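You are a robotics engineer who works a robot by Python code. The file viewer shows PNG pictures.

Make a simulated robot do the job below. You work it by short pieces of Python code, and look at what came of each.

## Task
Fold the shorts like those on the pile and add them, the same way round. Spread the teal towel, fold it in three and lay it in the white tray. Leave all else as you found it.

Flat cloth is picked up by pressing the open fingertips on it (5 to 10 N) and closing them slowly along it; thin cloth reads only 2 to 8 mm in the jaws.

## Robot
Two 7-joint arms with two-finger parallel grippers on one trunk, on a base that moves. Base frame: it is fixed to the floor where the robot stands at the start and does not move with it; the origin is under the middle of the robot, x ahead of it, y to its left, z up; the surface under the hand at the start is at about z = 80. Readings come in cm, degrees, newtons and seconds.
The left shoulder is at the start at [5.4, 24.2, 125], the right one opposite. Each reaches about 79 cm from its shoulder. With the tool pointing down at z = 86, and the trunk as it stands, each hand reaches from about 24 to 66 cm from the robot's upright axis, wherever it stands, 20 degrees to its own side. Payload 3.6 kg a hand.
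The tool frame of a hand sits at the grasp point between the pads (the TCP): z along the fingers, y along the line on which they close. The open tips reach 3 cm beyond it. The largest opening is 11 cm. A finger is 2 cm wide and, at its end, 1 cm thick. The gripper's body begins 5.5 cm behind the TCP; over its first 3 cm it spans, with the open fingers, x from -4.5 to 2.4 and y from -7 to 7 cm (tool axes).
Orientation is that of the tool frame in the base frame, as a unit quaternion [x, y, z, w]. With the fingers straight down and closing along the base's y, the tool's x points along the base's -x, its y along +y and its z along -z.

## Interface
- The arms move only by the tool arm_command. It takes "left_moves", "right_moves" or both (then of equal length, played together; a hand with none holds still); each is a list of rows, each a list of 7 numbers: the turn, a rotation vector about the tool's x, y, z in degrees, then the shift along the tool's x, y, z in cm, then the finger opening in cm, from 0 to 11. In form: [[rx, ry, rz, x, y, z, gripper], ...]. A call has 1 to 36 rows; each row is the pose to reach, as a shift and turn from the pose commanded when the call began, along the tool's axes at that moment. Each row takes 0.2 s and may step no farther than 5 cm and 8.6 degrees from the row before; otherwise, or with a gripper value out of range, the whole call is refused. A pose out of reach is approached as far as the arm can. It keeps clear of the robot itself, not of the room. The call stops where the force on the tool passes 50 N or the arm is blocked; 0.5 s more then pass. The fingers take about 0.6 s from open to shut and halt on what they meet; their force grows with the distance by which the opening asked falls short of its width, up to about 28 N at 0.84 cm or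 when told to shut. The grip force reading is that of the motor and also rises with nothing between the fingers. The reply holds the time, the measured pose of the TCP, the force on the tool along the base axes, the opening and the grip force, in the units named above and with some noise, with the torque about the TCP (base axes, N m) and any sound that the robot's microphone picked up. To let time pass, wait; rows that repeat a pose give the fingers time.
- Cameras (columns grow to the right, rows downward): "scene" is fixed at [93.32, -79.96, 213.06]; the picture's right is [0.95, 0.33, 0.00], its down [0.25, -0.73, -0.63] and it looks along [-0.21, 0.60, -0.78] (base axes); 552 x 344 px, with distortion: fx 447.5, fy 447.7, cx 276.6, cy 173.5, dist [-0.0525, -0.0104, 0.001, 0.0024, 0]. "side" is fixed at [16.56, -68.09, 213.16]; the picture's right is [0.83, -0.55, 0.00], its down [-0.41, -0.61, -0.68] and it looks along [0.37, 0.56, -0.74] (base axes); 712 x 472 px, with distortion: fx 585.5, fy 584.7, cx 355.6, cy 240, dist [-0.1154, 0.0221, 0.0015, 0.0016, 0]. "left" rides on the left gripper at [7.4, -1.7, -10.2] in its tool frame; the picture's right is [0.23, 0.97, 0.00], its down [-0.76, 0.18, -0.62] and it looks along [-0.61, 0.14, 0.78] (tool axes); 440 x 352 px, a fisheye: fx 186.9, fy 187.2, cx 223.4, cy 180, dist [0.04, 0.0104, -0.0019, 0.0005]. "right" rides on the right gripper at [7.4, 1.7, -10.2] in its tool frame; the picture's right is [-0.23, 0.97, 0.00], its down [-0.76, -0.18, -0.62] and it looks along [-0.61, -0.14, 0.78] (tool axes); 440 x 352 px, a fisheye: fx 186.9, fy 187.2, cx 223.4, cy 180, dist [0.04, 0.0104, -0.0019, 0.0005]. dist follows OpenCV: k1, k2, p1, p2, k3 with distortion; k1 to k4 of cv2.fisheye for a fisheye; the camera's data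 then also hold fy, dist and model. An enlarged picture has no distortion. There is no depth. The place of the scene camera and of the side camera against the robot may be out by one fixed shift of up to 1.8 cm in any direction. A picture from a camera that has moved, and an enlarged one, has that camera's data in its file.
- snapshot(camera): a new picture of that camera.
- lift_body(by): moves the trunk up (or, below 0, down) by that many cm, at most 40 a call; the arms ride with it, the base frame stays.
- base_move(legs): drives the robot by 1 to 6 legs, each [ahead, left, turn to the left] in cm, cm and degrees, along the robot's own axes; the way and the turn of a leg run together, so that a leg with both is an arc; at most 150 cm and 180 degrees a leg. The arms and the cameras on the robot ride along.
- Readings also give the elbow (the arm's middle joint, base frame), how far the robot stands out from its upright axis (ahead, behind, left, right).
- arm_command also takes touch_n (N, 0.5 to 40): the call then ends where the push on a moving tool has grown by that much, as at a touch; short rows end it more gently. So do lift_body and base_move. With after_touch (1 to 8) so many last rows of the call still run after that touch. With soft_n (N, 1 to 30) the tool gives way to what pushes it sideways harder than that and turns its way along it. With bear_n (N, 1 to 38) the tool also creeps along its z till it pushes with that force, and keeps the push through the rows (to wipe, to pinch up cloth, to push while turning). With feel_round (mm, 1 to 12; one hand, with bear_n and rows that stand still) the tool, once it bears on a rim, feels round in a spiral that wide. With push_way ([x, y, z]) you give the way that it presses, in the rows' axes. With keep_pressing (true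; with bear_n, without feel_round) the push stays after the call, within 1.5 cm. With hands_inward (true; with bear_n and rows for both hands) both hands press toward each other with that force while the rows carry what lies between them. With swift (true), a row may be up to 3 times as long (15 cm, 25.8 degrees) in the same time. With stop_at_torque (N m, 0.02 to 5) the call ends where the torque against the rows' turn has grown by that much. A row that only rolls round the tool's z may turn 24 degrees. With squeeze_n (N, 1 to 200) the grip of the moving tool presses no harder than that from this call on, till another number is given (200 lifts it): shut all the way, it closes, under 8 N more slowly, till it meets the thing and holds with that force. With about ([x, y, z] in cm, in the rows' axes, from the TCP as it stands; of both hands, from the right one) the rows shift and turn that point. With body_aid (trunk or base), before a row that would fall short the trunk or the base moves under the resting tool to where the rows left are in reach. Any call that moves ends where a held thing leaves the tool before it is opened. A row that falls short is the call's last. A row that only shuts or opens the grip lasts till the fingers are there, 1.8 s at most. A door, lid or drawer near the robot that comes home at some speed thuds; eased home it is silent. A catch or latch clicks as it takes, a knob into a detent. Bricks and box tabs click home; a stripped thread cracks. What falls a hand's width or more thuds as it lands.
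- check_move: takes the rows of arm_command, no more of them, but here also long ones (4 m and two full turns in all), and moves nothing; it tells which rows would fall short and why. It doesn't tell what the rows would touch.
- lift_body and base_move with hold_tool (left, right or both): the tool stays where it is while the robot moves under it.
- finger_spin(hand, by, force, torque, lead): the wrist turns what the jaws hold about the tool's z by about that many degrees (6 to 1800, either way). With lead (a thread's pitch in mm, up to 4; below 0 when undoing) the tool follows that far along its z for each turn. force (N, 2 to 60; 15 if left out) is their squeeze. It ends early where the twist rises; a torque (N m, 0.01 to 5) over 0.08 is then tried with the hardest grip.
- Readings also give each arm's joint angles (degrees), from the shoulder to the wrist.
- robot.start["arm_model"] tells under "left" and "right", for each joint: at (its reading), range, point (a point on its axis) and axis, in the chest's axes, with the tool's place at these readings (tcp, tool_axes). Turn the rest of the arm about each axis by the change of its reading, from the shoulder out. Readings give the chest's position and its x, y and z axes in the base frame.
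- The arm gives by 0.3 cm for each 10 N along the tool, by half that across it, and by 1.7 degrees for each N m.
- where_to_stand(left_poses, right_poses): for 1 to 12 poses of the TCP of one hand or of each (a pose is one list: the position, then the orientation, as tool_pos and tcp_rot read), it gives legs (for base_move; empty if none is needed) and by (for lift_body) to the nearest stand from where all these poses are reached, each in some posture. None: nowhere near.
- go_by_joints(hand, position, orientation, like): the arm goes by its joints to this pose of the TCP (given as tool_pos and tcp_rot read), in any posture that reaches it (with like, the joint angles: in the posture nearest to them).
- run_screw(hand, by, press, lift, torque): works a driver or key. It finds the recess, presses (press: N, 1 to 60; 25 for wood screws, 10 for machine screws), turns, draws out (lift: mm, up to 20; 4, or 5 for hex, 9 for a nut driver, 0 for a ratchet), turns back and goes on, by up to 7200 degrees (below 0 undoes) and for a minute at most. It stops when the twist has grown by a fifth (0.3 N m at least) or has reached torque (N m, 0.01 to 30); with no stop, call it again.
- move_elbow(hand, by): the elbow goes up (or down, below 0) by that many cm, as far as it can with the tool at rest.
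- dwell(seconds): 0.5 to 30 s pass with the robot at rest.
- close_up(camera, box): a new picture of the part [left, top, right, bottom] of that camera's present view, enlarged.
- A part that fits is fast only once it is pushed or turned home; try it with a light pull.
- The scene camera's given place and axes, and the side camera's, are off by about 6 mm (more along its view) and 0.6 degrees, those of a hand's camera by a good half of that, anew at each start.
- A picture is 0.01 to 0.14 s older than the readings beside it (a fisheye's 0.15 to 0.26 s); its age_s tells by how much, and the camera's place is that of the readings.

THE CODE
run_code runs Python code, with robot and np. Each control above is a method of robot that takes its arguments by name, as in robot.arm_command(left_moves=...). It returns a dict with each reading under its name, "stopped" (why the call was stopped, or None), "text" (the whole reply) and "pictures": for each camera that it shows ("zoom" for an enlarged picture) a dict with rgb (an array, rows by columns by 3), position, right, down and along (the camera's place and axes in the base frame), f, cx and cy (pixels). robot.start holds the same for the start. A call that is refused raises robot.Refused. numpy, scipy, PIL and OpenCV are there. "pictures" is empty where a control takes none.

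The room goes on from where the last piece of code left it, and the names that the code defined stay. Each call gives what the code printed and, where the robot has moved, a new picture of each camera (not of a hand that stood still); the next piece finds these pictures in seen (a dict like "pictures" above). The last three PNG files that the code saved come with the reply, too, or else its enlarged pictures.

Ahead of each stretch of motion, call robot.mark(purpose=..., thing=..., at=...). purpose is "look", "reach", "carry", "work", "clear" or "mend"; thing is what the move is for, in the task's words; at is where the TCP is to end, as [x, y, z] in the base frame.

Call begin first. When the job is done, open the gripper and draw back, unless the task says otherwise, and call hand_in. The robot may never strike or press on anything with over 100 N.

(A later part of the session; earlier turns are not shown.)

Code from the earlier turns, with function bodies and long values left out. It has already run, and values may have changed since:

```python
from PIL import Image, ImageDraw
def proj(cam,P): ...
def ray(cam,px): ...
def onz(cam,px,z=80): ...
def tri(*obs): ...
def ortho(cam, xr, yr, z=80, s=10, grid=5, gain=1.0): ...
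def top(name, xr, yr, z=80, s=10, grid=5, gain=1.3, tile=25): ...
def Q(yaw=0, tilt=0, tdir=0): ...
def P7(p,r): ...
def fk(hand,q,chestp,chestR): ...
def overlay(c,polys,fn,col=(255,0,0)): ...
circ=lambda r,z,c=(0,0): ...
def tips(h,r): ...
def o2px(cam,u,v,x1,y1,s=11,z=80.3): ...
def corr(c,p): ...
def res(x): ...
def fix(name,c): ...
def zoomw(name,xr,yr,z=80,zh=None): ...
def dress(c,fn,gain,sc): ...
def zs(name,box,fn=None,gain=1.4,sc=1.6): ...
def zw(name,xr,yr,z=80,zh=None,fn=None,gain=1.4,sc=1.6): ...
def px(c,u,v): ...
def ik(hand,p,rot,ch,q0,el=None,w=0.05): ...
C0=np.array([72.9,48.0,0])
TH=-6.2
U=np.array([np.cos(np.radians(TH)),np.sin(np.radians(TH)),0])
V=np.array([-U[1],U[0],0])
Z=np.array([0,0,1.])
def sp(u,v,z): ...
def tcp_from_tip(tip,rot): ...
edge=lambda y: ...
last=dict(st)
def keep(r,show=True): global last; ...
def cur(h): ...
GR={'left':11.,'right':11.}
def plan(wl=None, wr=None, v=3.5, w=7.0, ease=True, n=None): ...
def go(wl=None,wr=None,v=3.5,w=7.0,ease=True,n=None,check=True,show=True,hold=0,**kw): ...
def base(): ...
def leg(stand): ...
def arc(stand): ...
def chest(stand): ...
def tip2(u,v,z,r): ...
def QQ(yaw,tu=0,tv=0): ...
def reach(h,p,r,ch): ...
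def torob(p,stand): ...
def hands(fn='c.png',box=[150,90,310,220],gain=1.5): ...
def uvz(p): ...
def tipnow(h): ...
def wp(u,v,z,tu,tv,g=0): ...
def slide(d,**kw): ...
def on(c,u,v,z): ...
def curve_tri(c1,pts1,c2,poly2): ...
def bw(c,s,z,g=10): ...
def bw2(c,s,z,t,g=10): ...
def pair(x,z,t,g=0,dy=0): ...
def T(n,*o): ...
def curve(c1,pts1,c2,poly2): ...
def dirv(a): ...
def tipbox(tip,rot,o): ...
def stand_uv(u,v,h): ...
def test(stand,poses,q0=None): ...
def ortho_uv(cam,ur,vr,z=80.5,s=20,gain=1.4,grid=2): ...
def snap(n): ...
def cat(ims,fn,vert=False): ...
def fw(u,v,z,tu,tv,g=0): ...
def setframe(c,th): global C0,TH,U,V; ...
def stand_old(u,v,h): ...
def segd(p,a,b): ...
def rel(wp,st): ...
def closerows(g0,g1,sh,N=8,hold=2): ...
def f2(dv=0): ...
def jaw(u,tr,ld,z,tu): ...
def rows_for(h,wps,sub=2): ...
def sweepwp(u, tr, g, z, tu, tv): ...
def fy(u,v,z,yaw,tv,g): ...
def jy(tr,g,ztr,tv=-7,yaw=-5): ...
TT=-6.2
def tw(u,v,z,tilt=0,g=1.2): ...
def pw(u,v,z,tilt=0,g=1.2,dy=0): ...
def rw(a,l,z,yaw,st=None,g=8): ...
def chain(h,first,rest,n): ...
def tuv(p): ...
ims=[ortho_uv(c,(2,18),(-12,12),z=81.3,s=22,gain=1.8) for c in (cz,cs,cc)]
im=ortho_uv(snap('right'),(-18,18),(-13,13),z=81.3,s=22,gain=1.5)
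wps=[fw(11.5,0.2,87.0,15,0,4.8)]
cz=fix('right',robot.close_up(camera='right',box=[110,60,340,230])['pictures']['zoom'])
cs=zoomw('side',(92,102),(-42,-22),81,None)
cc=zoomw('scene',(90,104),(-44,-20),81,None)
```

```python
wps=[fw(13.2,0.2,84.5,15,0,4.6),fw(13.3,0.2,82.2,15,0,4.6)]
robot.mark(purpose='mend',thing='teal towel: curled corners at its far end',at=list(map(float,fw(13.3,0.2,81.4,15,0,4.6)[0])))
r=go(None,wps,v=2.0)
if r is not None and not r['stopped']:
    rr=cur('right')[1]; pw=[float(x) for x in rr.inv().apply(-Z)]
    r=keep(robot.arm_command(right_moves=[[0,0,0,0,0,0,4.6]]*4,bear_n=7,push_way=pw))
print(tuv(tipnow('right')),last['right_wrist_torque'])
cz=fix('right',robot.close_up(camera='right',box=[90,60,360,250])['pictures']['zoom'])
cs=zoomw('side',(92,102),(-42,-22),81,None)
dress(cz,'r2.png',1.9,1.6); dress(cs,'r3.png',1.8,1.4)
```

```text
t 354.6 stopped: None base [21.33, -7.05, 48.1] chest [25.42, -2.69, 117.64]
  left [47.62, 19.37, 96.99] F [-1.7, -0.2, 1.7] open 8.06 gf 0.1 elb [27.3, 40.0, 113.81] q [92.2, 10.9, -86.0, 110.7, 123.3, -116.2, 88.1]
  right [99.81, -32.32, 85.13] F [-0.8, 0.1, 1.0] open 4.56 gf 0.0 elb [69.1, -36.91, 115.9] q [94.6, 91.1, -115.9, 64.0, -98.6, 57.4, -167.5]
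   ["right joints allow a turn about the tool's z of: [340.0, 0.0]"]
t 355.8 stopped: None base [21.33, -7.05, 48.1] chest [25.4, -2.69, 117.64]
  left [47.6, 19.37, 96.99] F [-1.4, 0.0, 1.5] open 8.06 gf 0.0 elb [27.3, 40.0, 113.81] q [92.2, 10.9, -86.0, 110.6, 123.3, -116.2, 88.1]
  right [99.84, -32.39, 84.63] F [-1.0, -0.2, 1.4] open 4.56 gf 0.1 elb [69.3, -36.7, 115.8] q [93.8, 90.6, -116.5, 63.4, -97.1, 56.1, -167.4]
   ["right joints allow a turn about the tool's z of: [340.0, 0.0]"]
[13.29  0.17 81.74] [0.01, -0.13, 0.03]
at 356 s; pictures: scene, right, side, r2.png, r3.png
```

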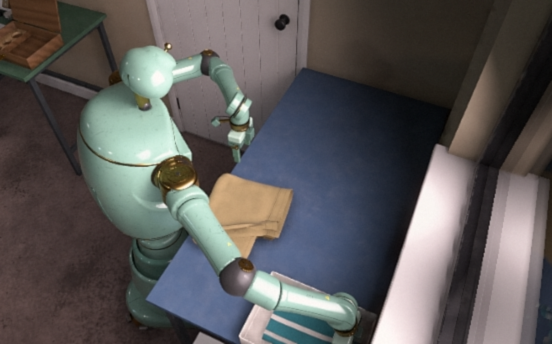

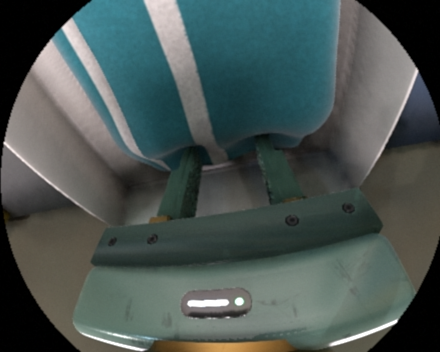

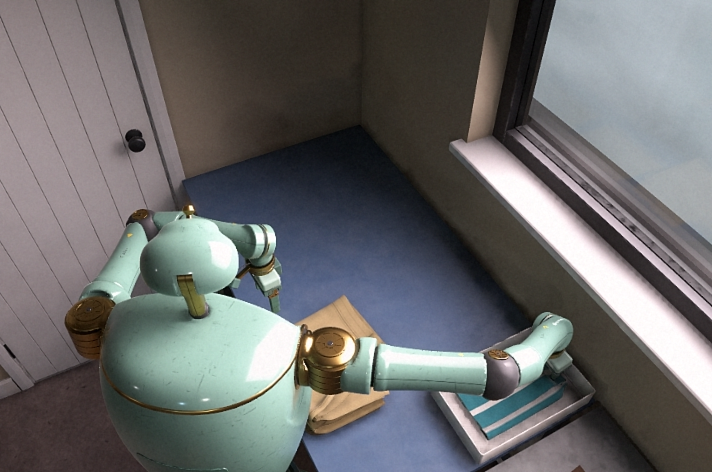

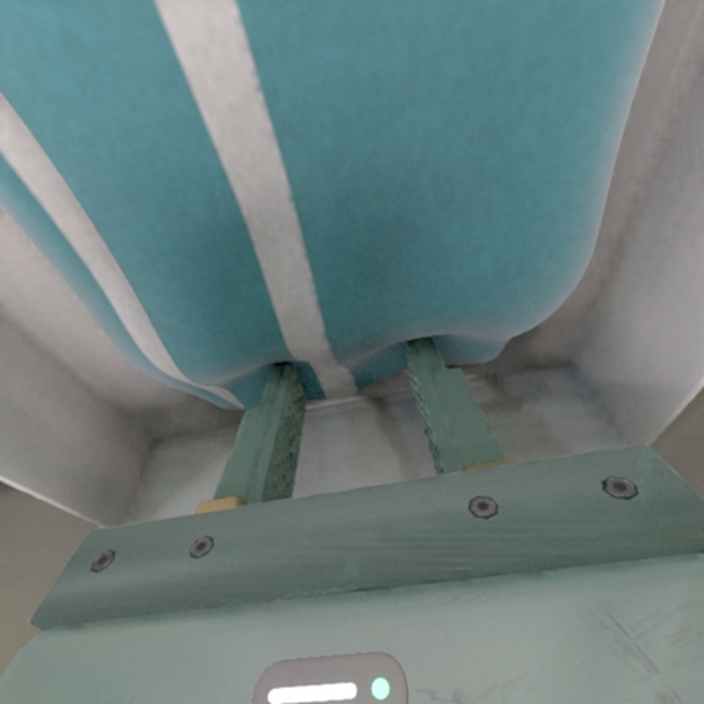

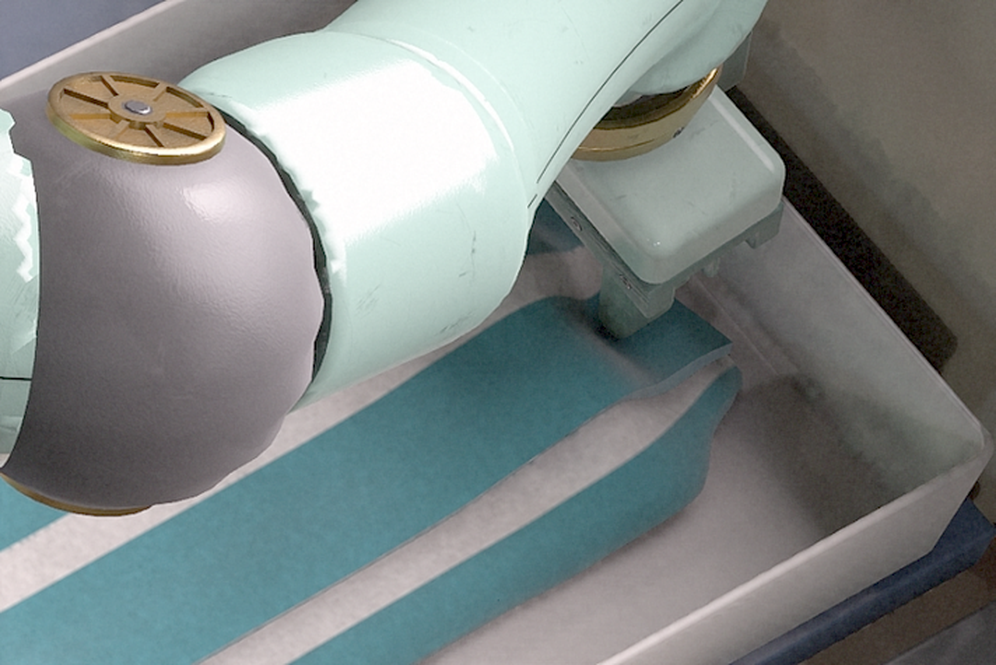

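```python
r=keep(robot.arm_command(right_moves=[[0,0,0,0,0,0,4.6]]*7,bear_n=7,push_way=pw))
print(tuv(tipnow('right')),last['right_wrist_torque'])
c0=zoomw('side',(92,102),(-42,-22),81,None)
if last['right_force'][2]>4.5:
    r=keep(robot.arm_command(right_moves=closerows(4.6,1.6,0,8,1),bear_n=7,push_way=pw)); GR['right']=1.6
    print(tuv(tipnow('right')),last['right_wrist_torque'])
cz=fix('right',robot.close_up(camera='right',box=[90,60,360,250])['pictures']['zoom'])
cs=zoomw('side',(92,102),(-42,-22),81,None)
dress(c0,'r1.png',1.8,1.2); dress(cz,'r2.png',1.9,1.6); dress(cs,'r3.png',1.8,1.4)
```

```text
t 357.5 stopped: None base [21.33, -7.05, 48.1] chest [25.39, -2.66, 117.63]
  left [47.56, 19.38, 97.0] F [-1.3, -0.2, 1.7] open 8.06 gf 0.1 elb [27.3, 40.0, 113.81] q [92.2, 10.9, -86.0, 110.6, 123.3, -116.2, 88.1]
  right [99.84, -32.38, 84.31] F [-1.1, 0.0, 5.7] open 4.56 gf 0.2 elb [69.49, -36.51, 115.79] q [93.1, 90.0, -116.8, 62.9, -96.4, 55.2, -167.2]
   ["right joints allow a turn about the tool's z of: [340.0, 0.0]"]
[13.29  0.17 81.42] [-0.1, -0.08, 0.02]
t 361.3 stopped: None base [21.33, -7.05, 48.1] chest [25.38, -2.66, 117.63]
  left [47.56, 19.38, 97.01] F [-1.5, -0.6, 1.2] open 8.06 gf 0.1 elb [27.3, 40.0, 113.81] q [92.2, 10.9, -86.0, 110.6, 123.3, -116.2, 88.1]
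  right [99.81, -32.4, 84.2] F [-0.1, -1.1, 7.5] open 1.63 gf 2.2 elb [69.51, -36.49, 115.7] q [92.7, 89.9, -116.7, 62.8, -96.2, 54.9, -166.8]
   ["right joints allow a turn about the tool's z of: [340.0, 0.0]"]
[13.27  0.14 81.31] [-0.16, -0.08, 0.03]
at 361 s; pictures: scene, right, side, r1.png, r2.png, r3.png
```

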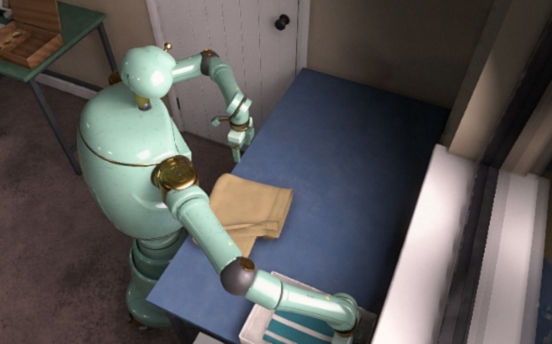

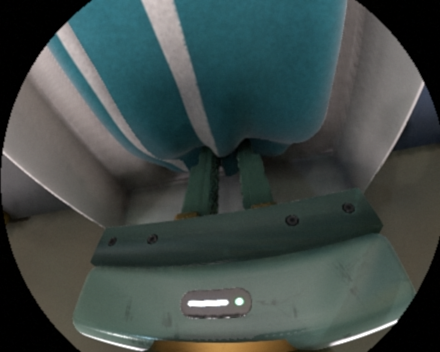

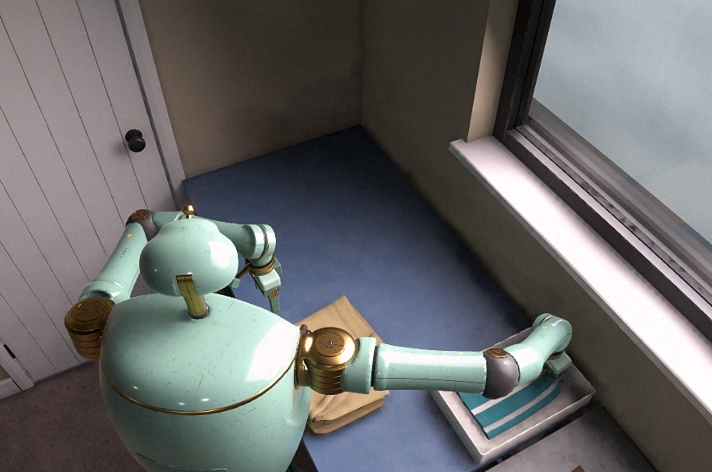

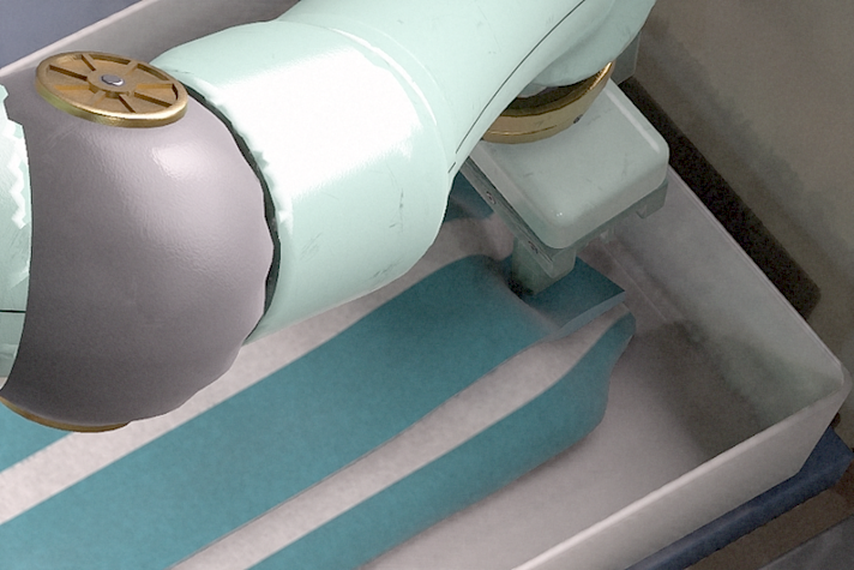

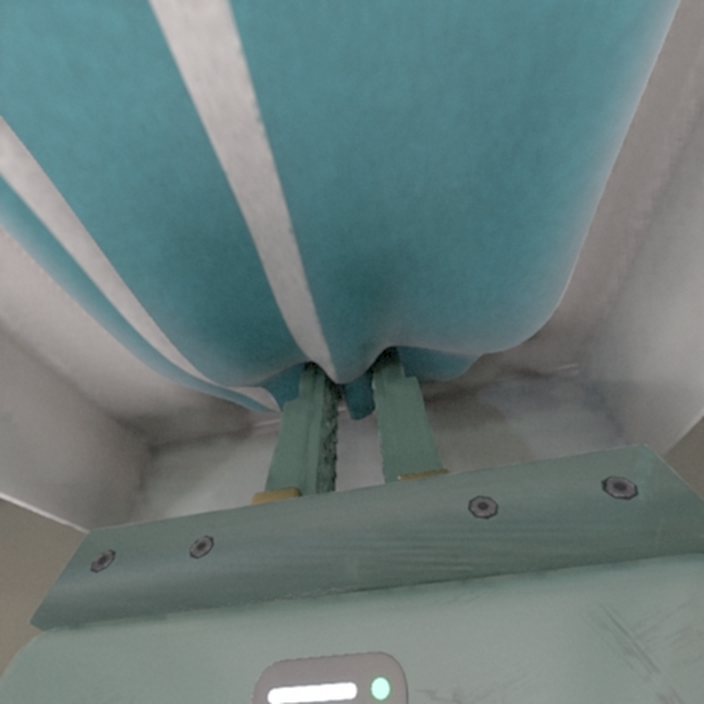

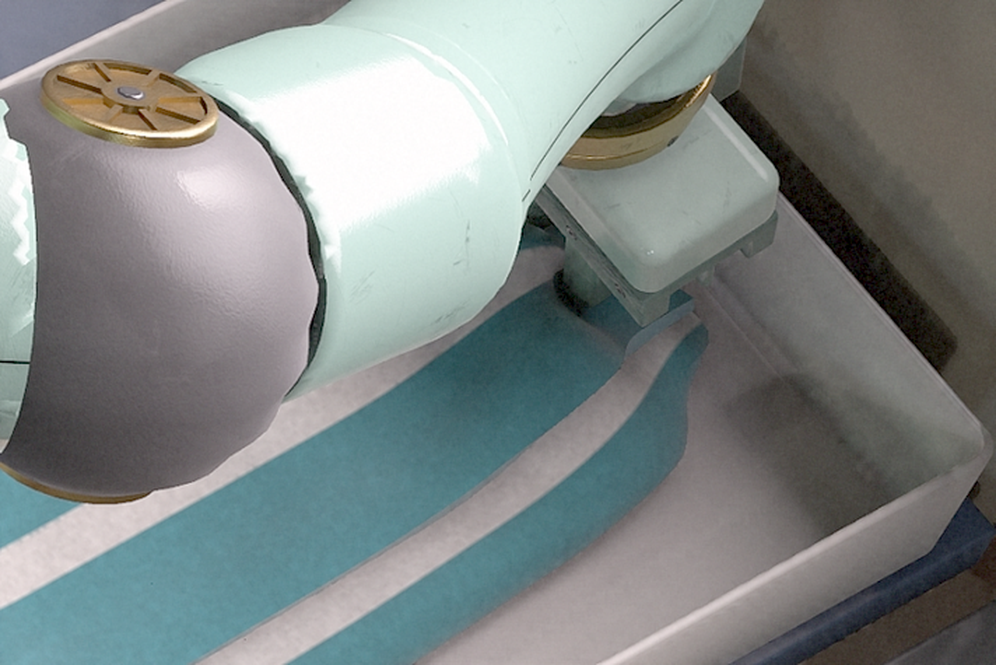

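```python
robot.mark(purpose='mend',thing='teal towel: lift its end so the tucked corners spring out',at=list(map(float,fw(12.3,0.2,86.0,27,0,0)[0])))
r=keep(robot.arm_command(right_moves=closerows(1.6,0,0,3,1),bear_n=6,push_way=pw,squeeze_n=8)); GR['right']=0
print(tuv(tipnow('right')))
if last['right_opening']>0.15:
    r=go(None,[fw(13.0,0.2,83.2,19,0,0),fw(12.3,0.2,86.0,27,0,0)],v=1.2,w=4,hold=2)
print(tuv(tipnow('right')))
cz=fix('right',robot.close_up(camera='right',box=[70,40,380,260])['pictures']['zoom'])
cs=zoomw('side',(90,102),(-42,-22),82,None)
cc=zoomw('scene',(90,104),(-44,-20),82,None)
dress(cc,'r1.png',1.8,1.2); dress(cz,'r2.png',1.9,1.6); dress(cs,'r3.png',1.8,1.4)
```

```text
t 362.5 stopped: None base [21.33, -7.05, 48.1] chest [25.39, -2.66, 117.63]
  left [47.56, 19.38, 97.01] F [-1.6, -0.4, 1.2] open 8.06 gf 0.0 elb [27.3, 40.0, 113.81] q [92.2, 10.9, -86.0, 110.6, 123.3, -116.2, 88.1]
  right [99.81, -32.41, 84.23] F [-0.6, -0.4, 5.3] open 1.33 gf 4.9 elb [69.5, -36.51, 115.8] q [92.7, 89.9, -116.6, 62.7, -96.1, 55.1, -167.4]
   ["right joints allow a turn about the tool's z of: [340.0, 0.0]"]
[13.26  0.13 81.34]
t 364.2 stopped: None base [21.33, -7.05, 48.1] chest [25.44, -2.72, 117.61]
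  left [47.61, 19.36, 97.0] F [-1.6, -0.2, 1.8] open 8.06 gf 0.0 elb [27.3, 40.0, 113.81] q [92.2, 10.9, -86.0, 110.6, 123.3, -116.2, 88.1]
  right [98.32, -32.12, 88.42] F [-0.2, -0.1, -0.4] open 1.19 gf 5.2 elb [64.99, -41.19, 116.79] q [94.0, 102.3, -108.9, 83.6, -120.9, 53.2, -148.0]
   ["right joints allow a turn about the tool's z of: [350.0, -20.0]"]
[12.31  0.27 85.74]
at 364 s; pictures: scene, right, side, r1.png, r2.png, r3.png
```

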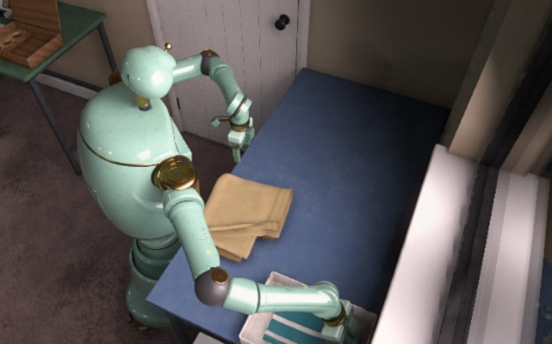

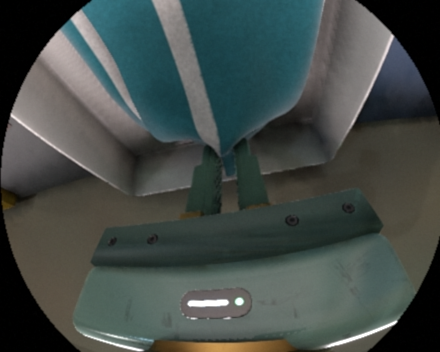

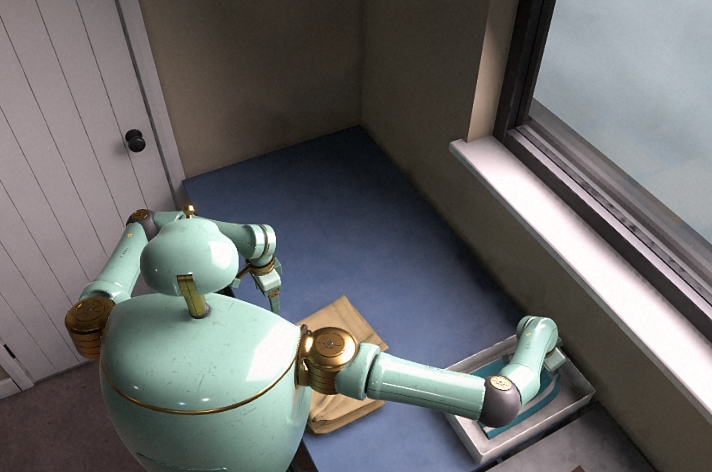

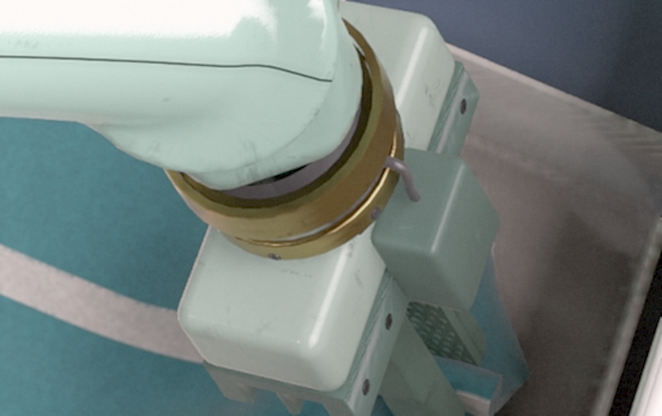

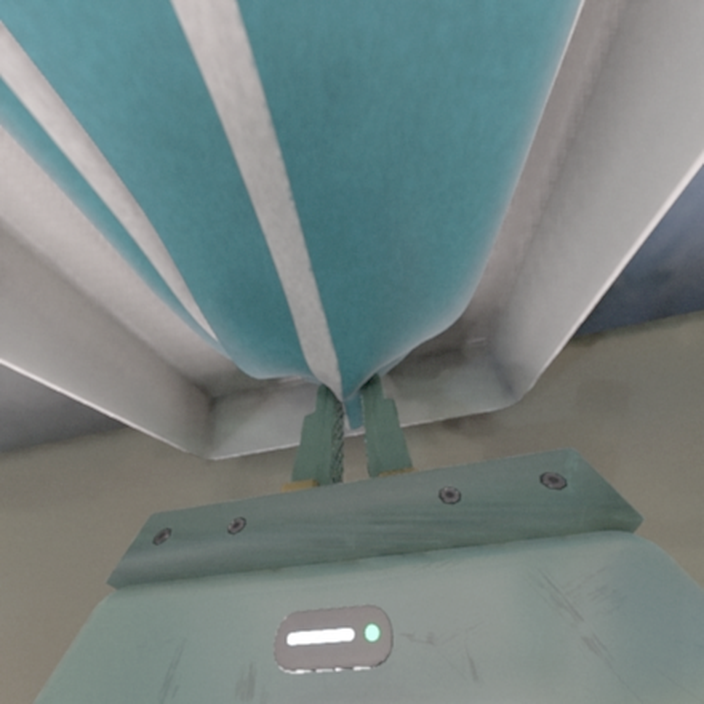

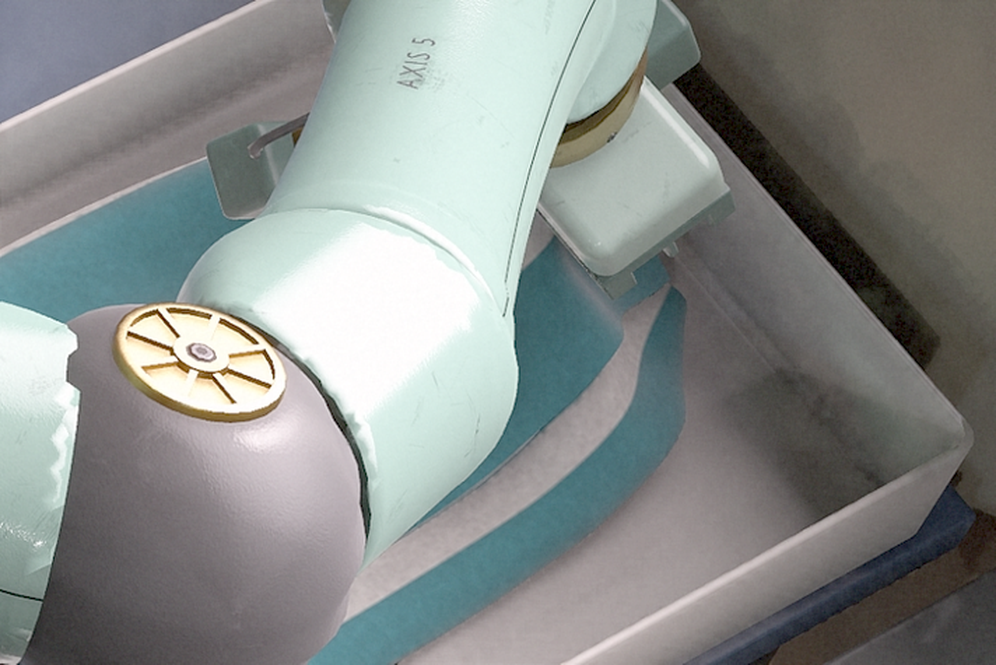

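```python
def marks(cam,pts,fn,gain=1.9,sc=1.6):
    im=Image.fromarray((255*(cam['rgb']/255.)**(1/gain)).astype(np.uint8)); im=im.resize((int(im.width*sc),int(im.height*sc)),Image.BICUBIC); d=ImageDraw.Draw(im)
    for p in pts:
        q=proj(cam,sp(*p))*sc; d.ellipse([q[0]-2,q[1]-2,q[0]+2,q[1]+2],fill=(255,0,0)); d.text((q[0]+4,q[1]-4),str(p),fill=(255,255,0))
    if fn: im.save(fn)
    return im
cs=zoomw('side',(95,102),(-40,-27),82,86)
marks(cs,[(14,0,86),(14,-2,86),(14,-2,83),(14,-4,83),(14,-2,81),(14,-5,81),(14,-8,81),(10,-8,81),(10,-6,83)],'r1.png')
cc=zoomw('scene',(96,104),(-36,-24),82,86)
marks(cc,[(14,0,86),(14,2,86),(14,2,83),(14,4,83),(14,6,81),(14,8,81)],'r2.png')
cz=fix('right',robot.close_up(camera='right',box=[160,110,300,200])['pictures']['zoom']); dress(cz,'r3.png',1.9,1.6)
```

```text
at 364 s; pictures: r1.png, r2.png, r3.png
```

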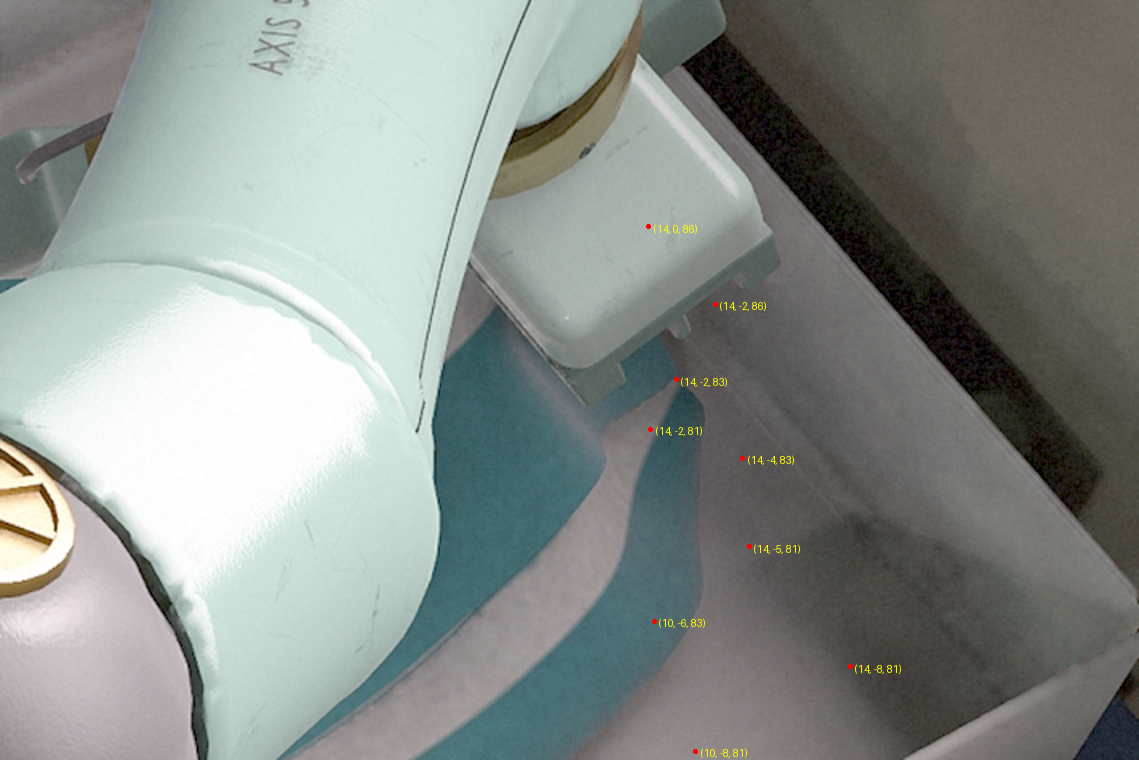

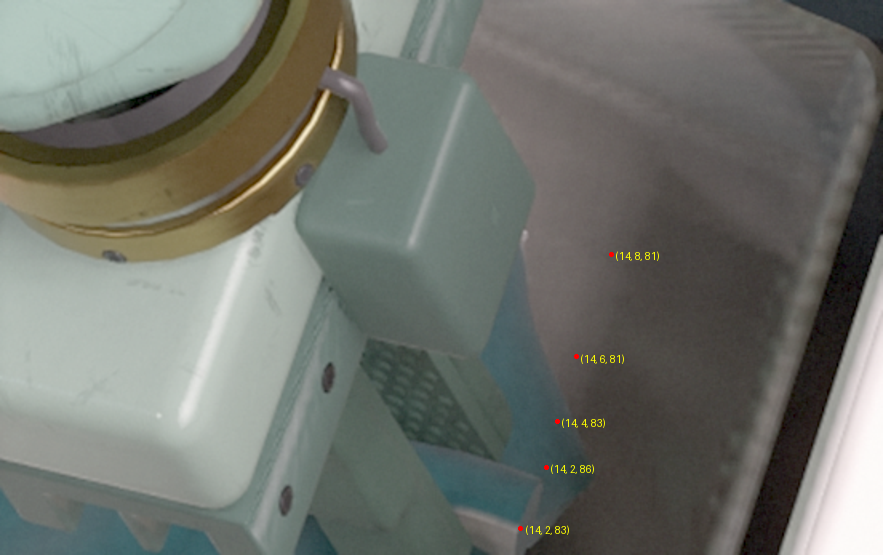

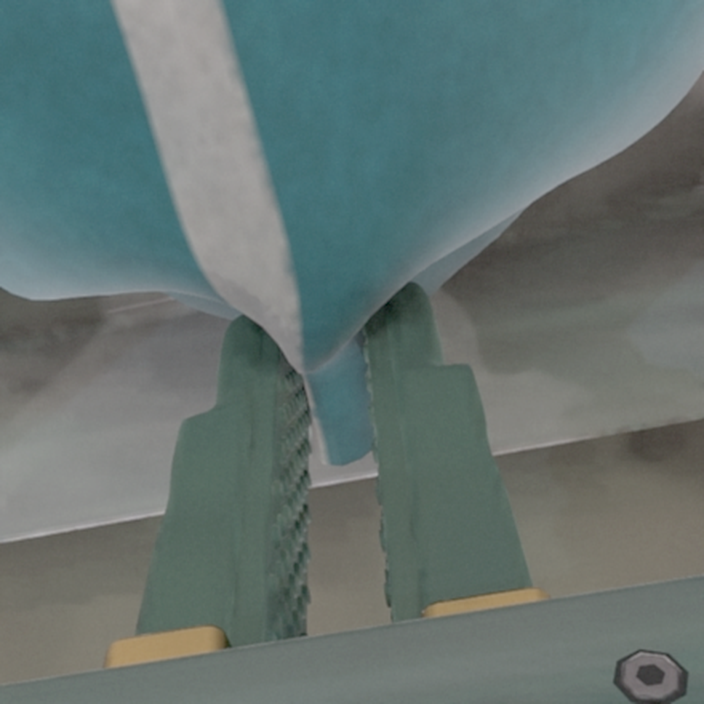

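```python
r=keep(robot.arm_command(right_moves=[[0,0,0,0,0,0,1.65]]*3)); GR['right']=1.65
def look3():
    cs=zoomw('side',(92,102),(-41,-25),82,86); dress(cs,'r1.png',1.9,1.3)
    cc=zoomw('scene',(94,104),(-36,-22),82,86); dress(cc,'r2.png',1.9,1.2)
    cz=fix('right',robot.close_up(camera='right',box=[90,50,360,240])['pictures']['zoom']); dress(cz,'r3.png',1.9,1.5)
look3()
```

```text
t 365.9 stopped: None base [21.33, -7.05, 48.1] chest [25.43, -2.72, 117.61]
  left [47.61, 19.37, 97.0] F [-1.4, -0.4, 1.3] open 8.06 gf 0.2 elb [27.3, 40.0, 113.81] q [92.2, 10.9, -86.0, 110.6, 123.3, -116.2, 88.1]
  right [98.35, -32.16, 88.45] F [-0.3, 0.3, 0.1] open 1.46 gf 0.9 elb [65.0, -41.28, 116.8] q [93.9, 102.5, -108.9, 83.8, -121.0, 52.8, -147.6]
   ["right joints allow a turn about the tool's z of: [350.0, -20.0]"]
at 366 s; pictures: scene, side, r1.png, r2.png, r3.png
```

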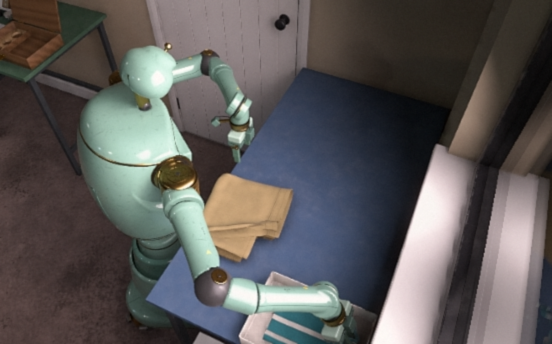

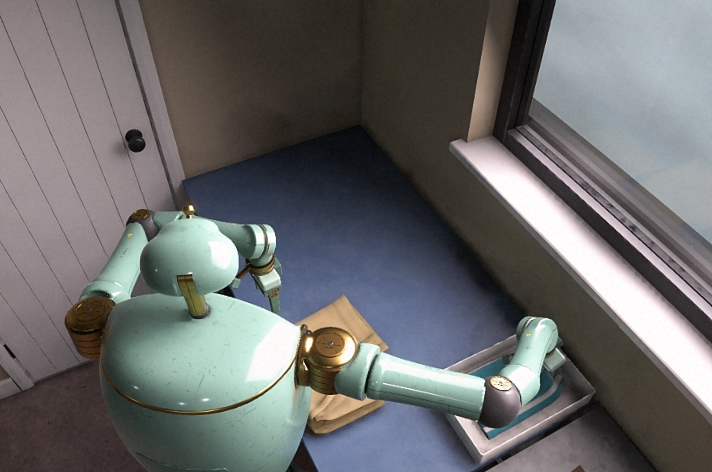

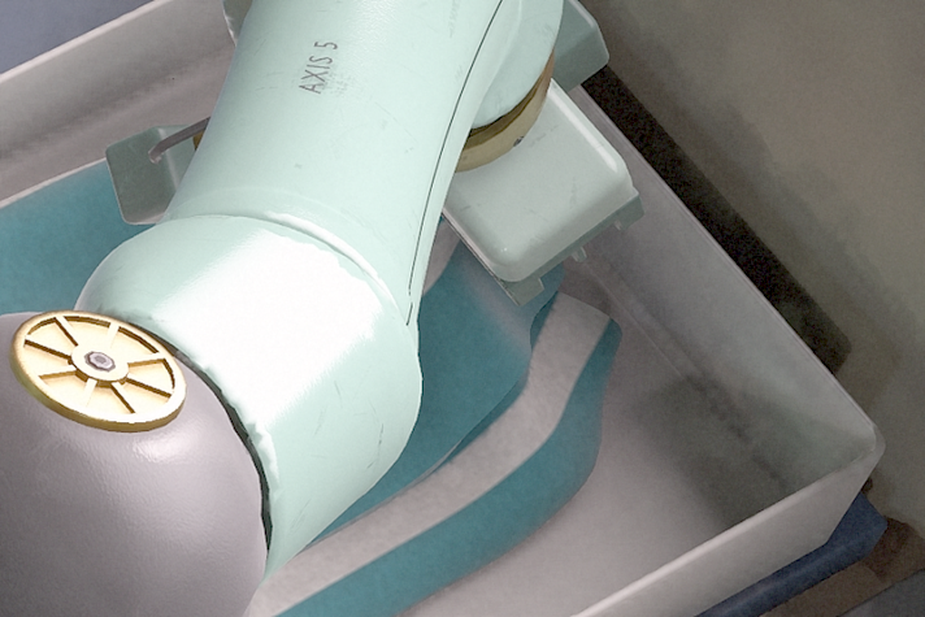

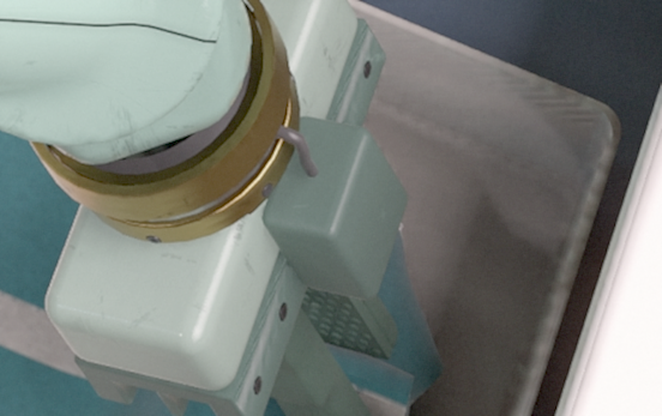

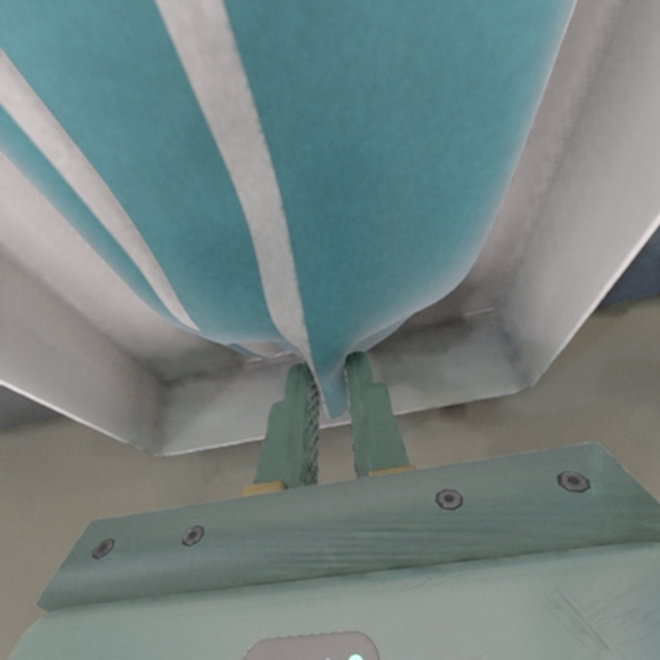

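```python
cs=zoomw('side',(95,102),(-41,-27),81,86)
marks(cs,[(14,-2,83),(14,-4,83),(14,-2,81),(14,-4,81),(14,-6,81),(14,-8,81),(10,-8,81),(10,-6,81),(10,-6,83)],'r1.png')
cz=fix('right',robot.close_up(camera='right',box=[130,110,250,200])['pictures']['zoom'])
marks(cz,[(14,-2,83),(14,-4,83),(14,-2,81),(14,-4,81),(14,-6,81),(14,-8,81),(10,-8,81),(10,-6,81),(10,-6,83)],'r2.png',sc=2.2)
cz=fix('right',robot.close_up(camera='right',box=[220,90,340,200])['pictures']['zoom'])
marks(cz,[(14,2,83),(14,4,83),(14,6,81),(14,8,81),(10,8,81),(12,8,81),(12,6,83)],'r3.png',sc=2.0)
```

```text
at 366 s; pictures: r1.png, r2.png, r3.png
```

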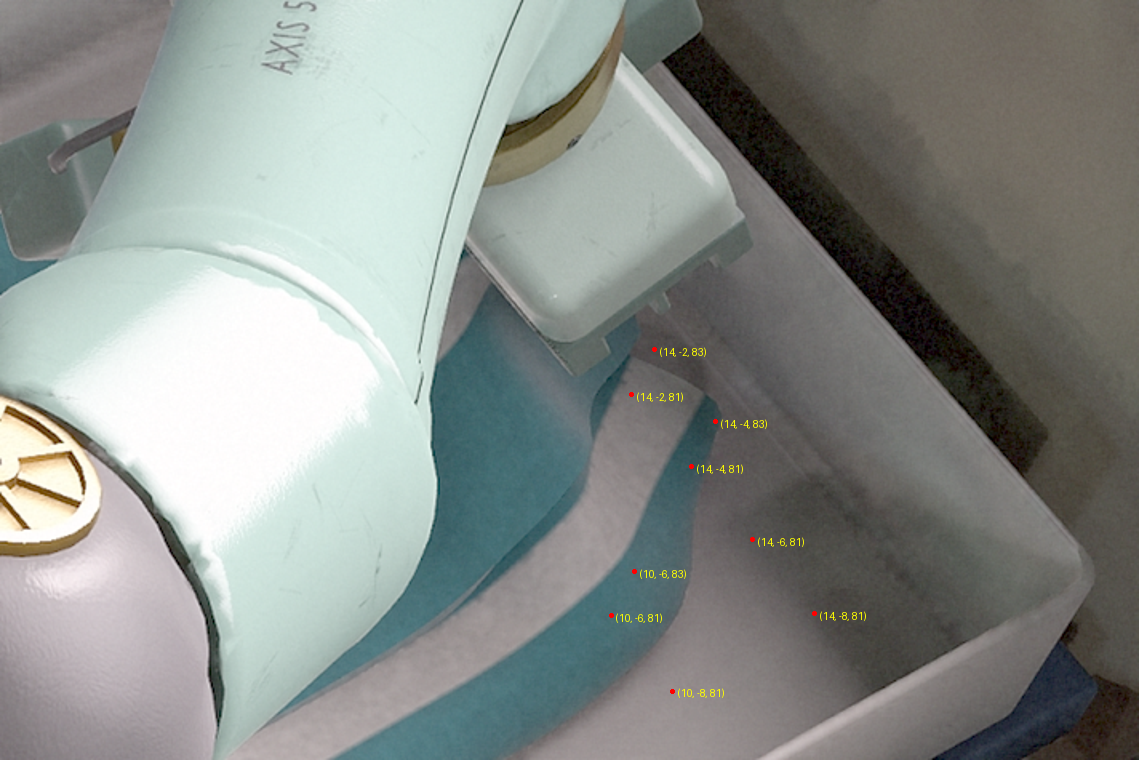

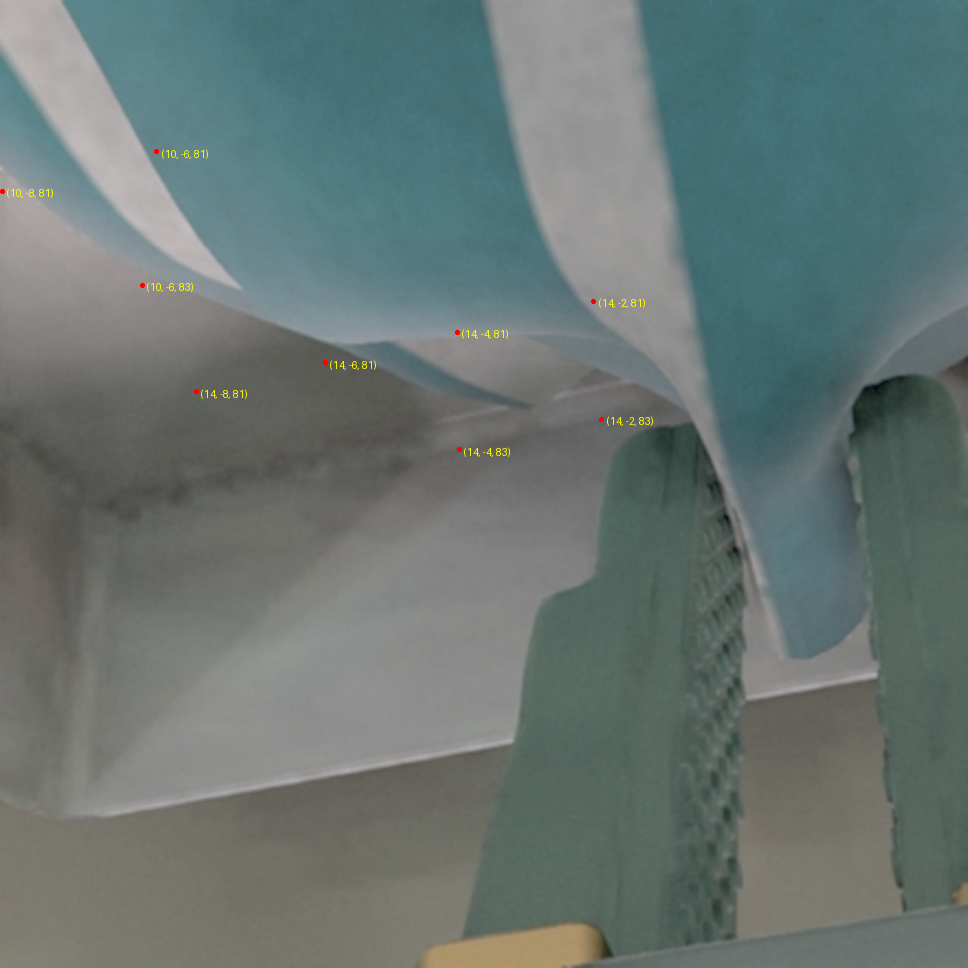

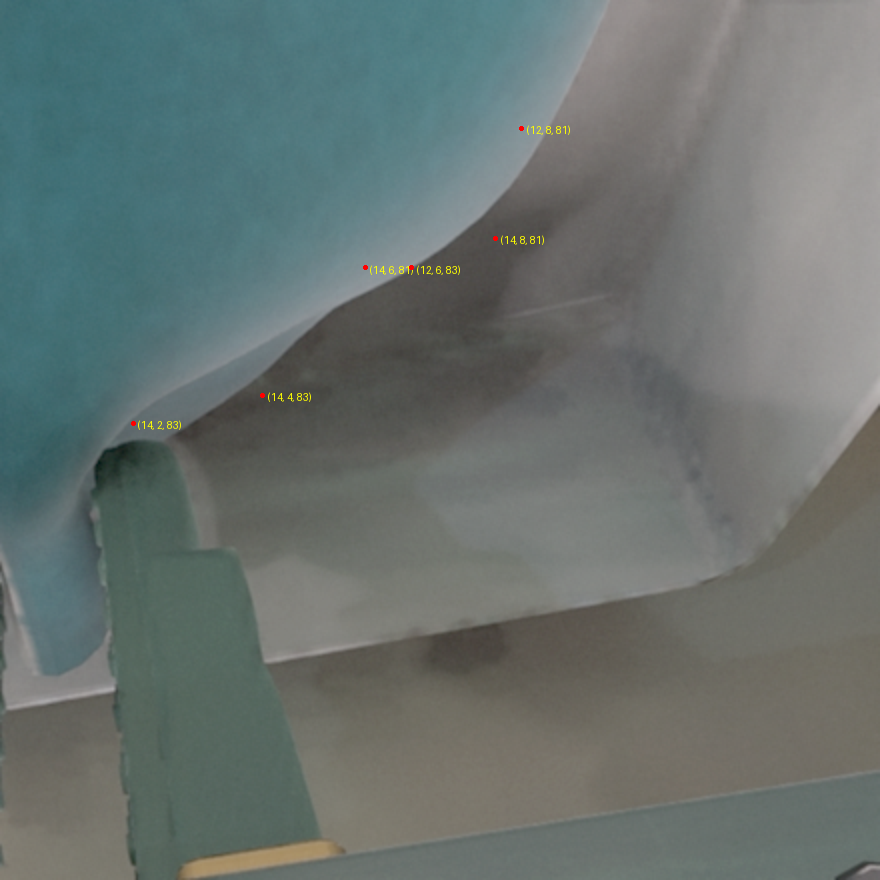

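```python
robot.mark(purpose='mend',thing='teal towel: let go of the ridge to spread its corners',at=list(map(float,cur('right')[0])))
r=keep(robot.arm_command(right_moves=[[0,0,0,0,0,0,g] for g in (3,6,9.5,9.5)],squeeze_n=200)); GR['right']=9.5
look3()
```

```text
t 367.5 stopped: None base [21.33, -7.05, 48.1] chest [25.43, -2.72, 117.61]
  left [47.61, 19.37, 96.99] F [-1.5, -0.3, 1.7] open 8.06 gf 0.0 elb [27.3, 40.0, 113.81] q [92.2, 10.9, -86.0, 110.6, 123.3, -116.2, 88.1]
  right [98.33, -32.21, 88.5] F [-0.6, -0.4, 0.3] open 9.55 gf 0.0 elb [64.9, -41.29, 116.81] q [93.9, 102.6, -108.8, 83.9, -121.0, 52.9, -147.7]
   ["right joints allow a turn about the tool's z of: [350.0, -20.0]"]
at 368 s; pictures: scene, right, side, r1.png, r2.png, r3.png
```

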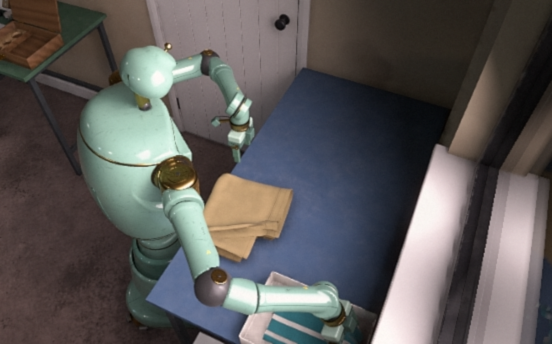

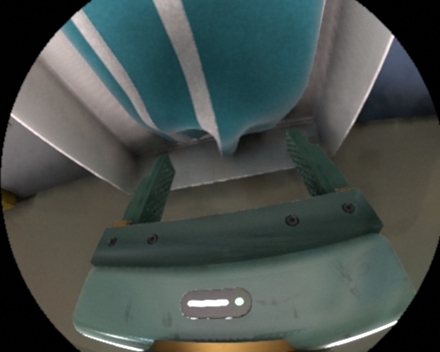

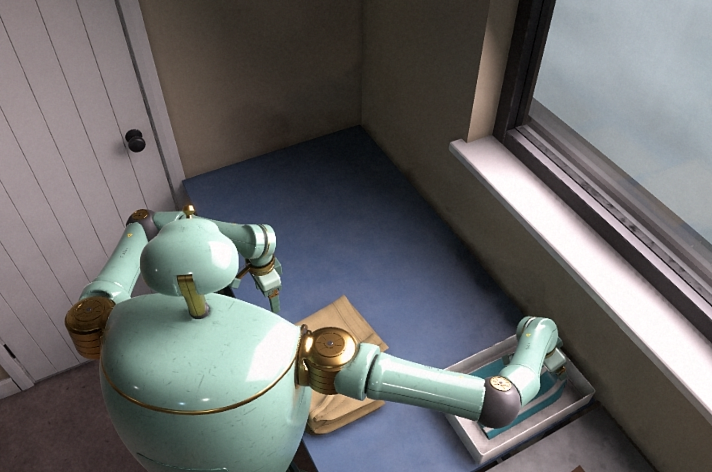

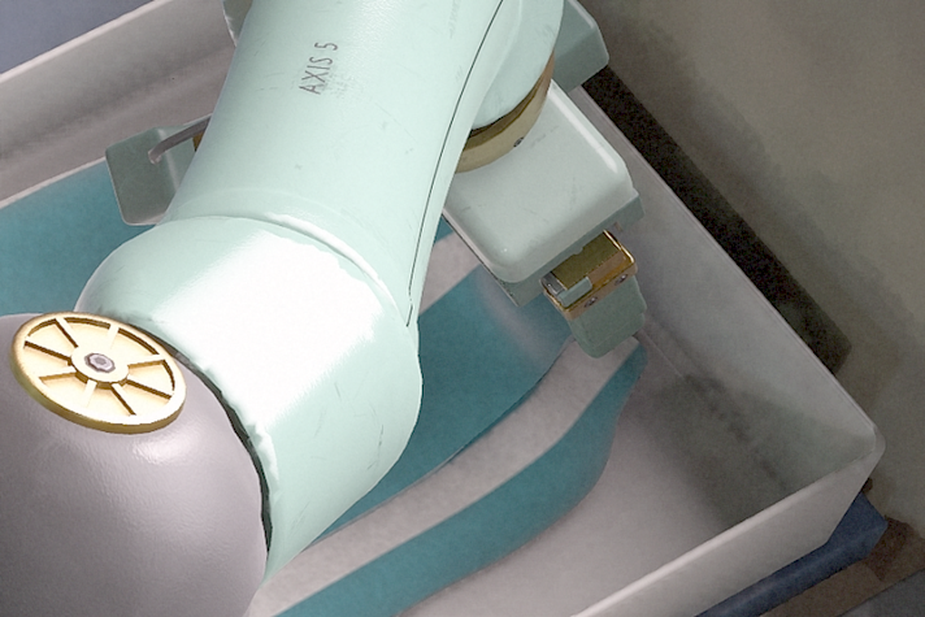

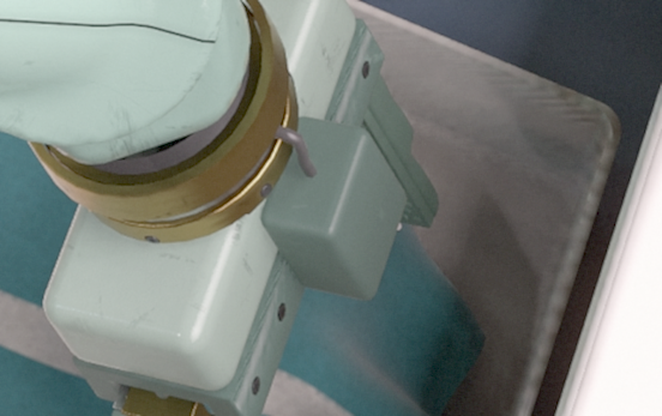

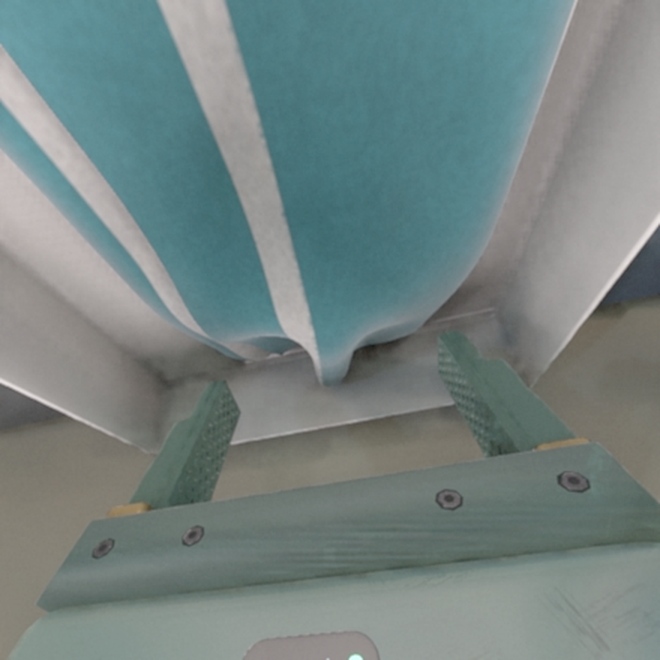

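```python
cz=fix('right',robot.close_up(camera='right',box=[130,70,330,190])['pictures']['zoom'])
cs=zoomw('side',(92,102),(-42,-22),81,None)
cc=zoomw('scene',(90,104),(-44,-20),81,None)
cat([ortho_uv(c,(2,20),(-12,12),z=82,s=22,gain=1.8) for c in (cz,cs,cc)],'r1.png')
dress(cz,'r2.png',1.9,2.2)
cc=zoomw('scene',(96,104),(-36,-24),82,86)
marks(cc,[(14,0,86),(14,2,86),(14,2,83),(14,4,83),(14,6,81),(14,8,81)],'r3.png')
print(tuv(cz['position']))
```

```text
[-0.32  1.85 94.06]
at 368 s; pictures: r1.png, r2.png, r3.png
```

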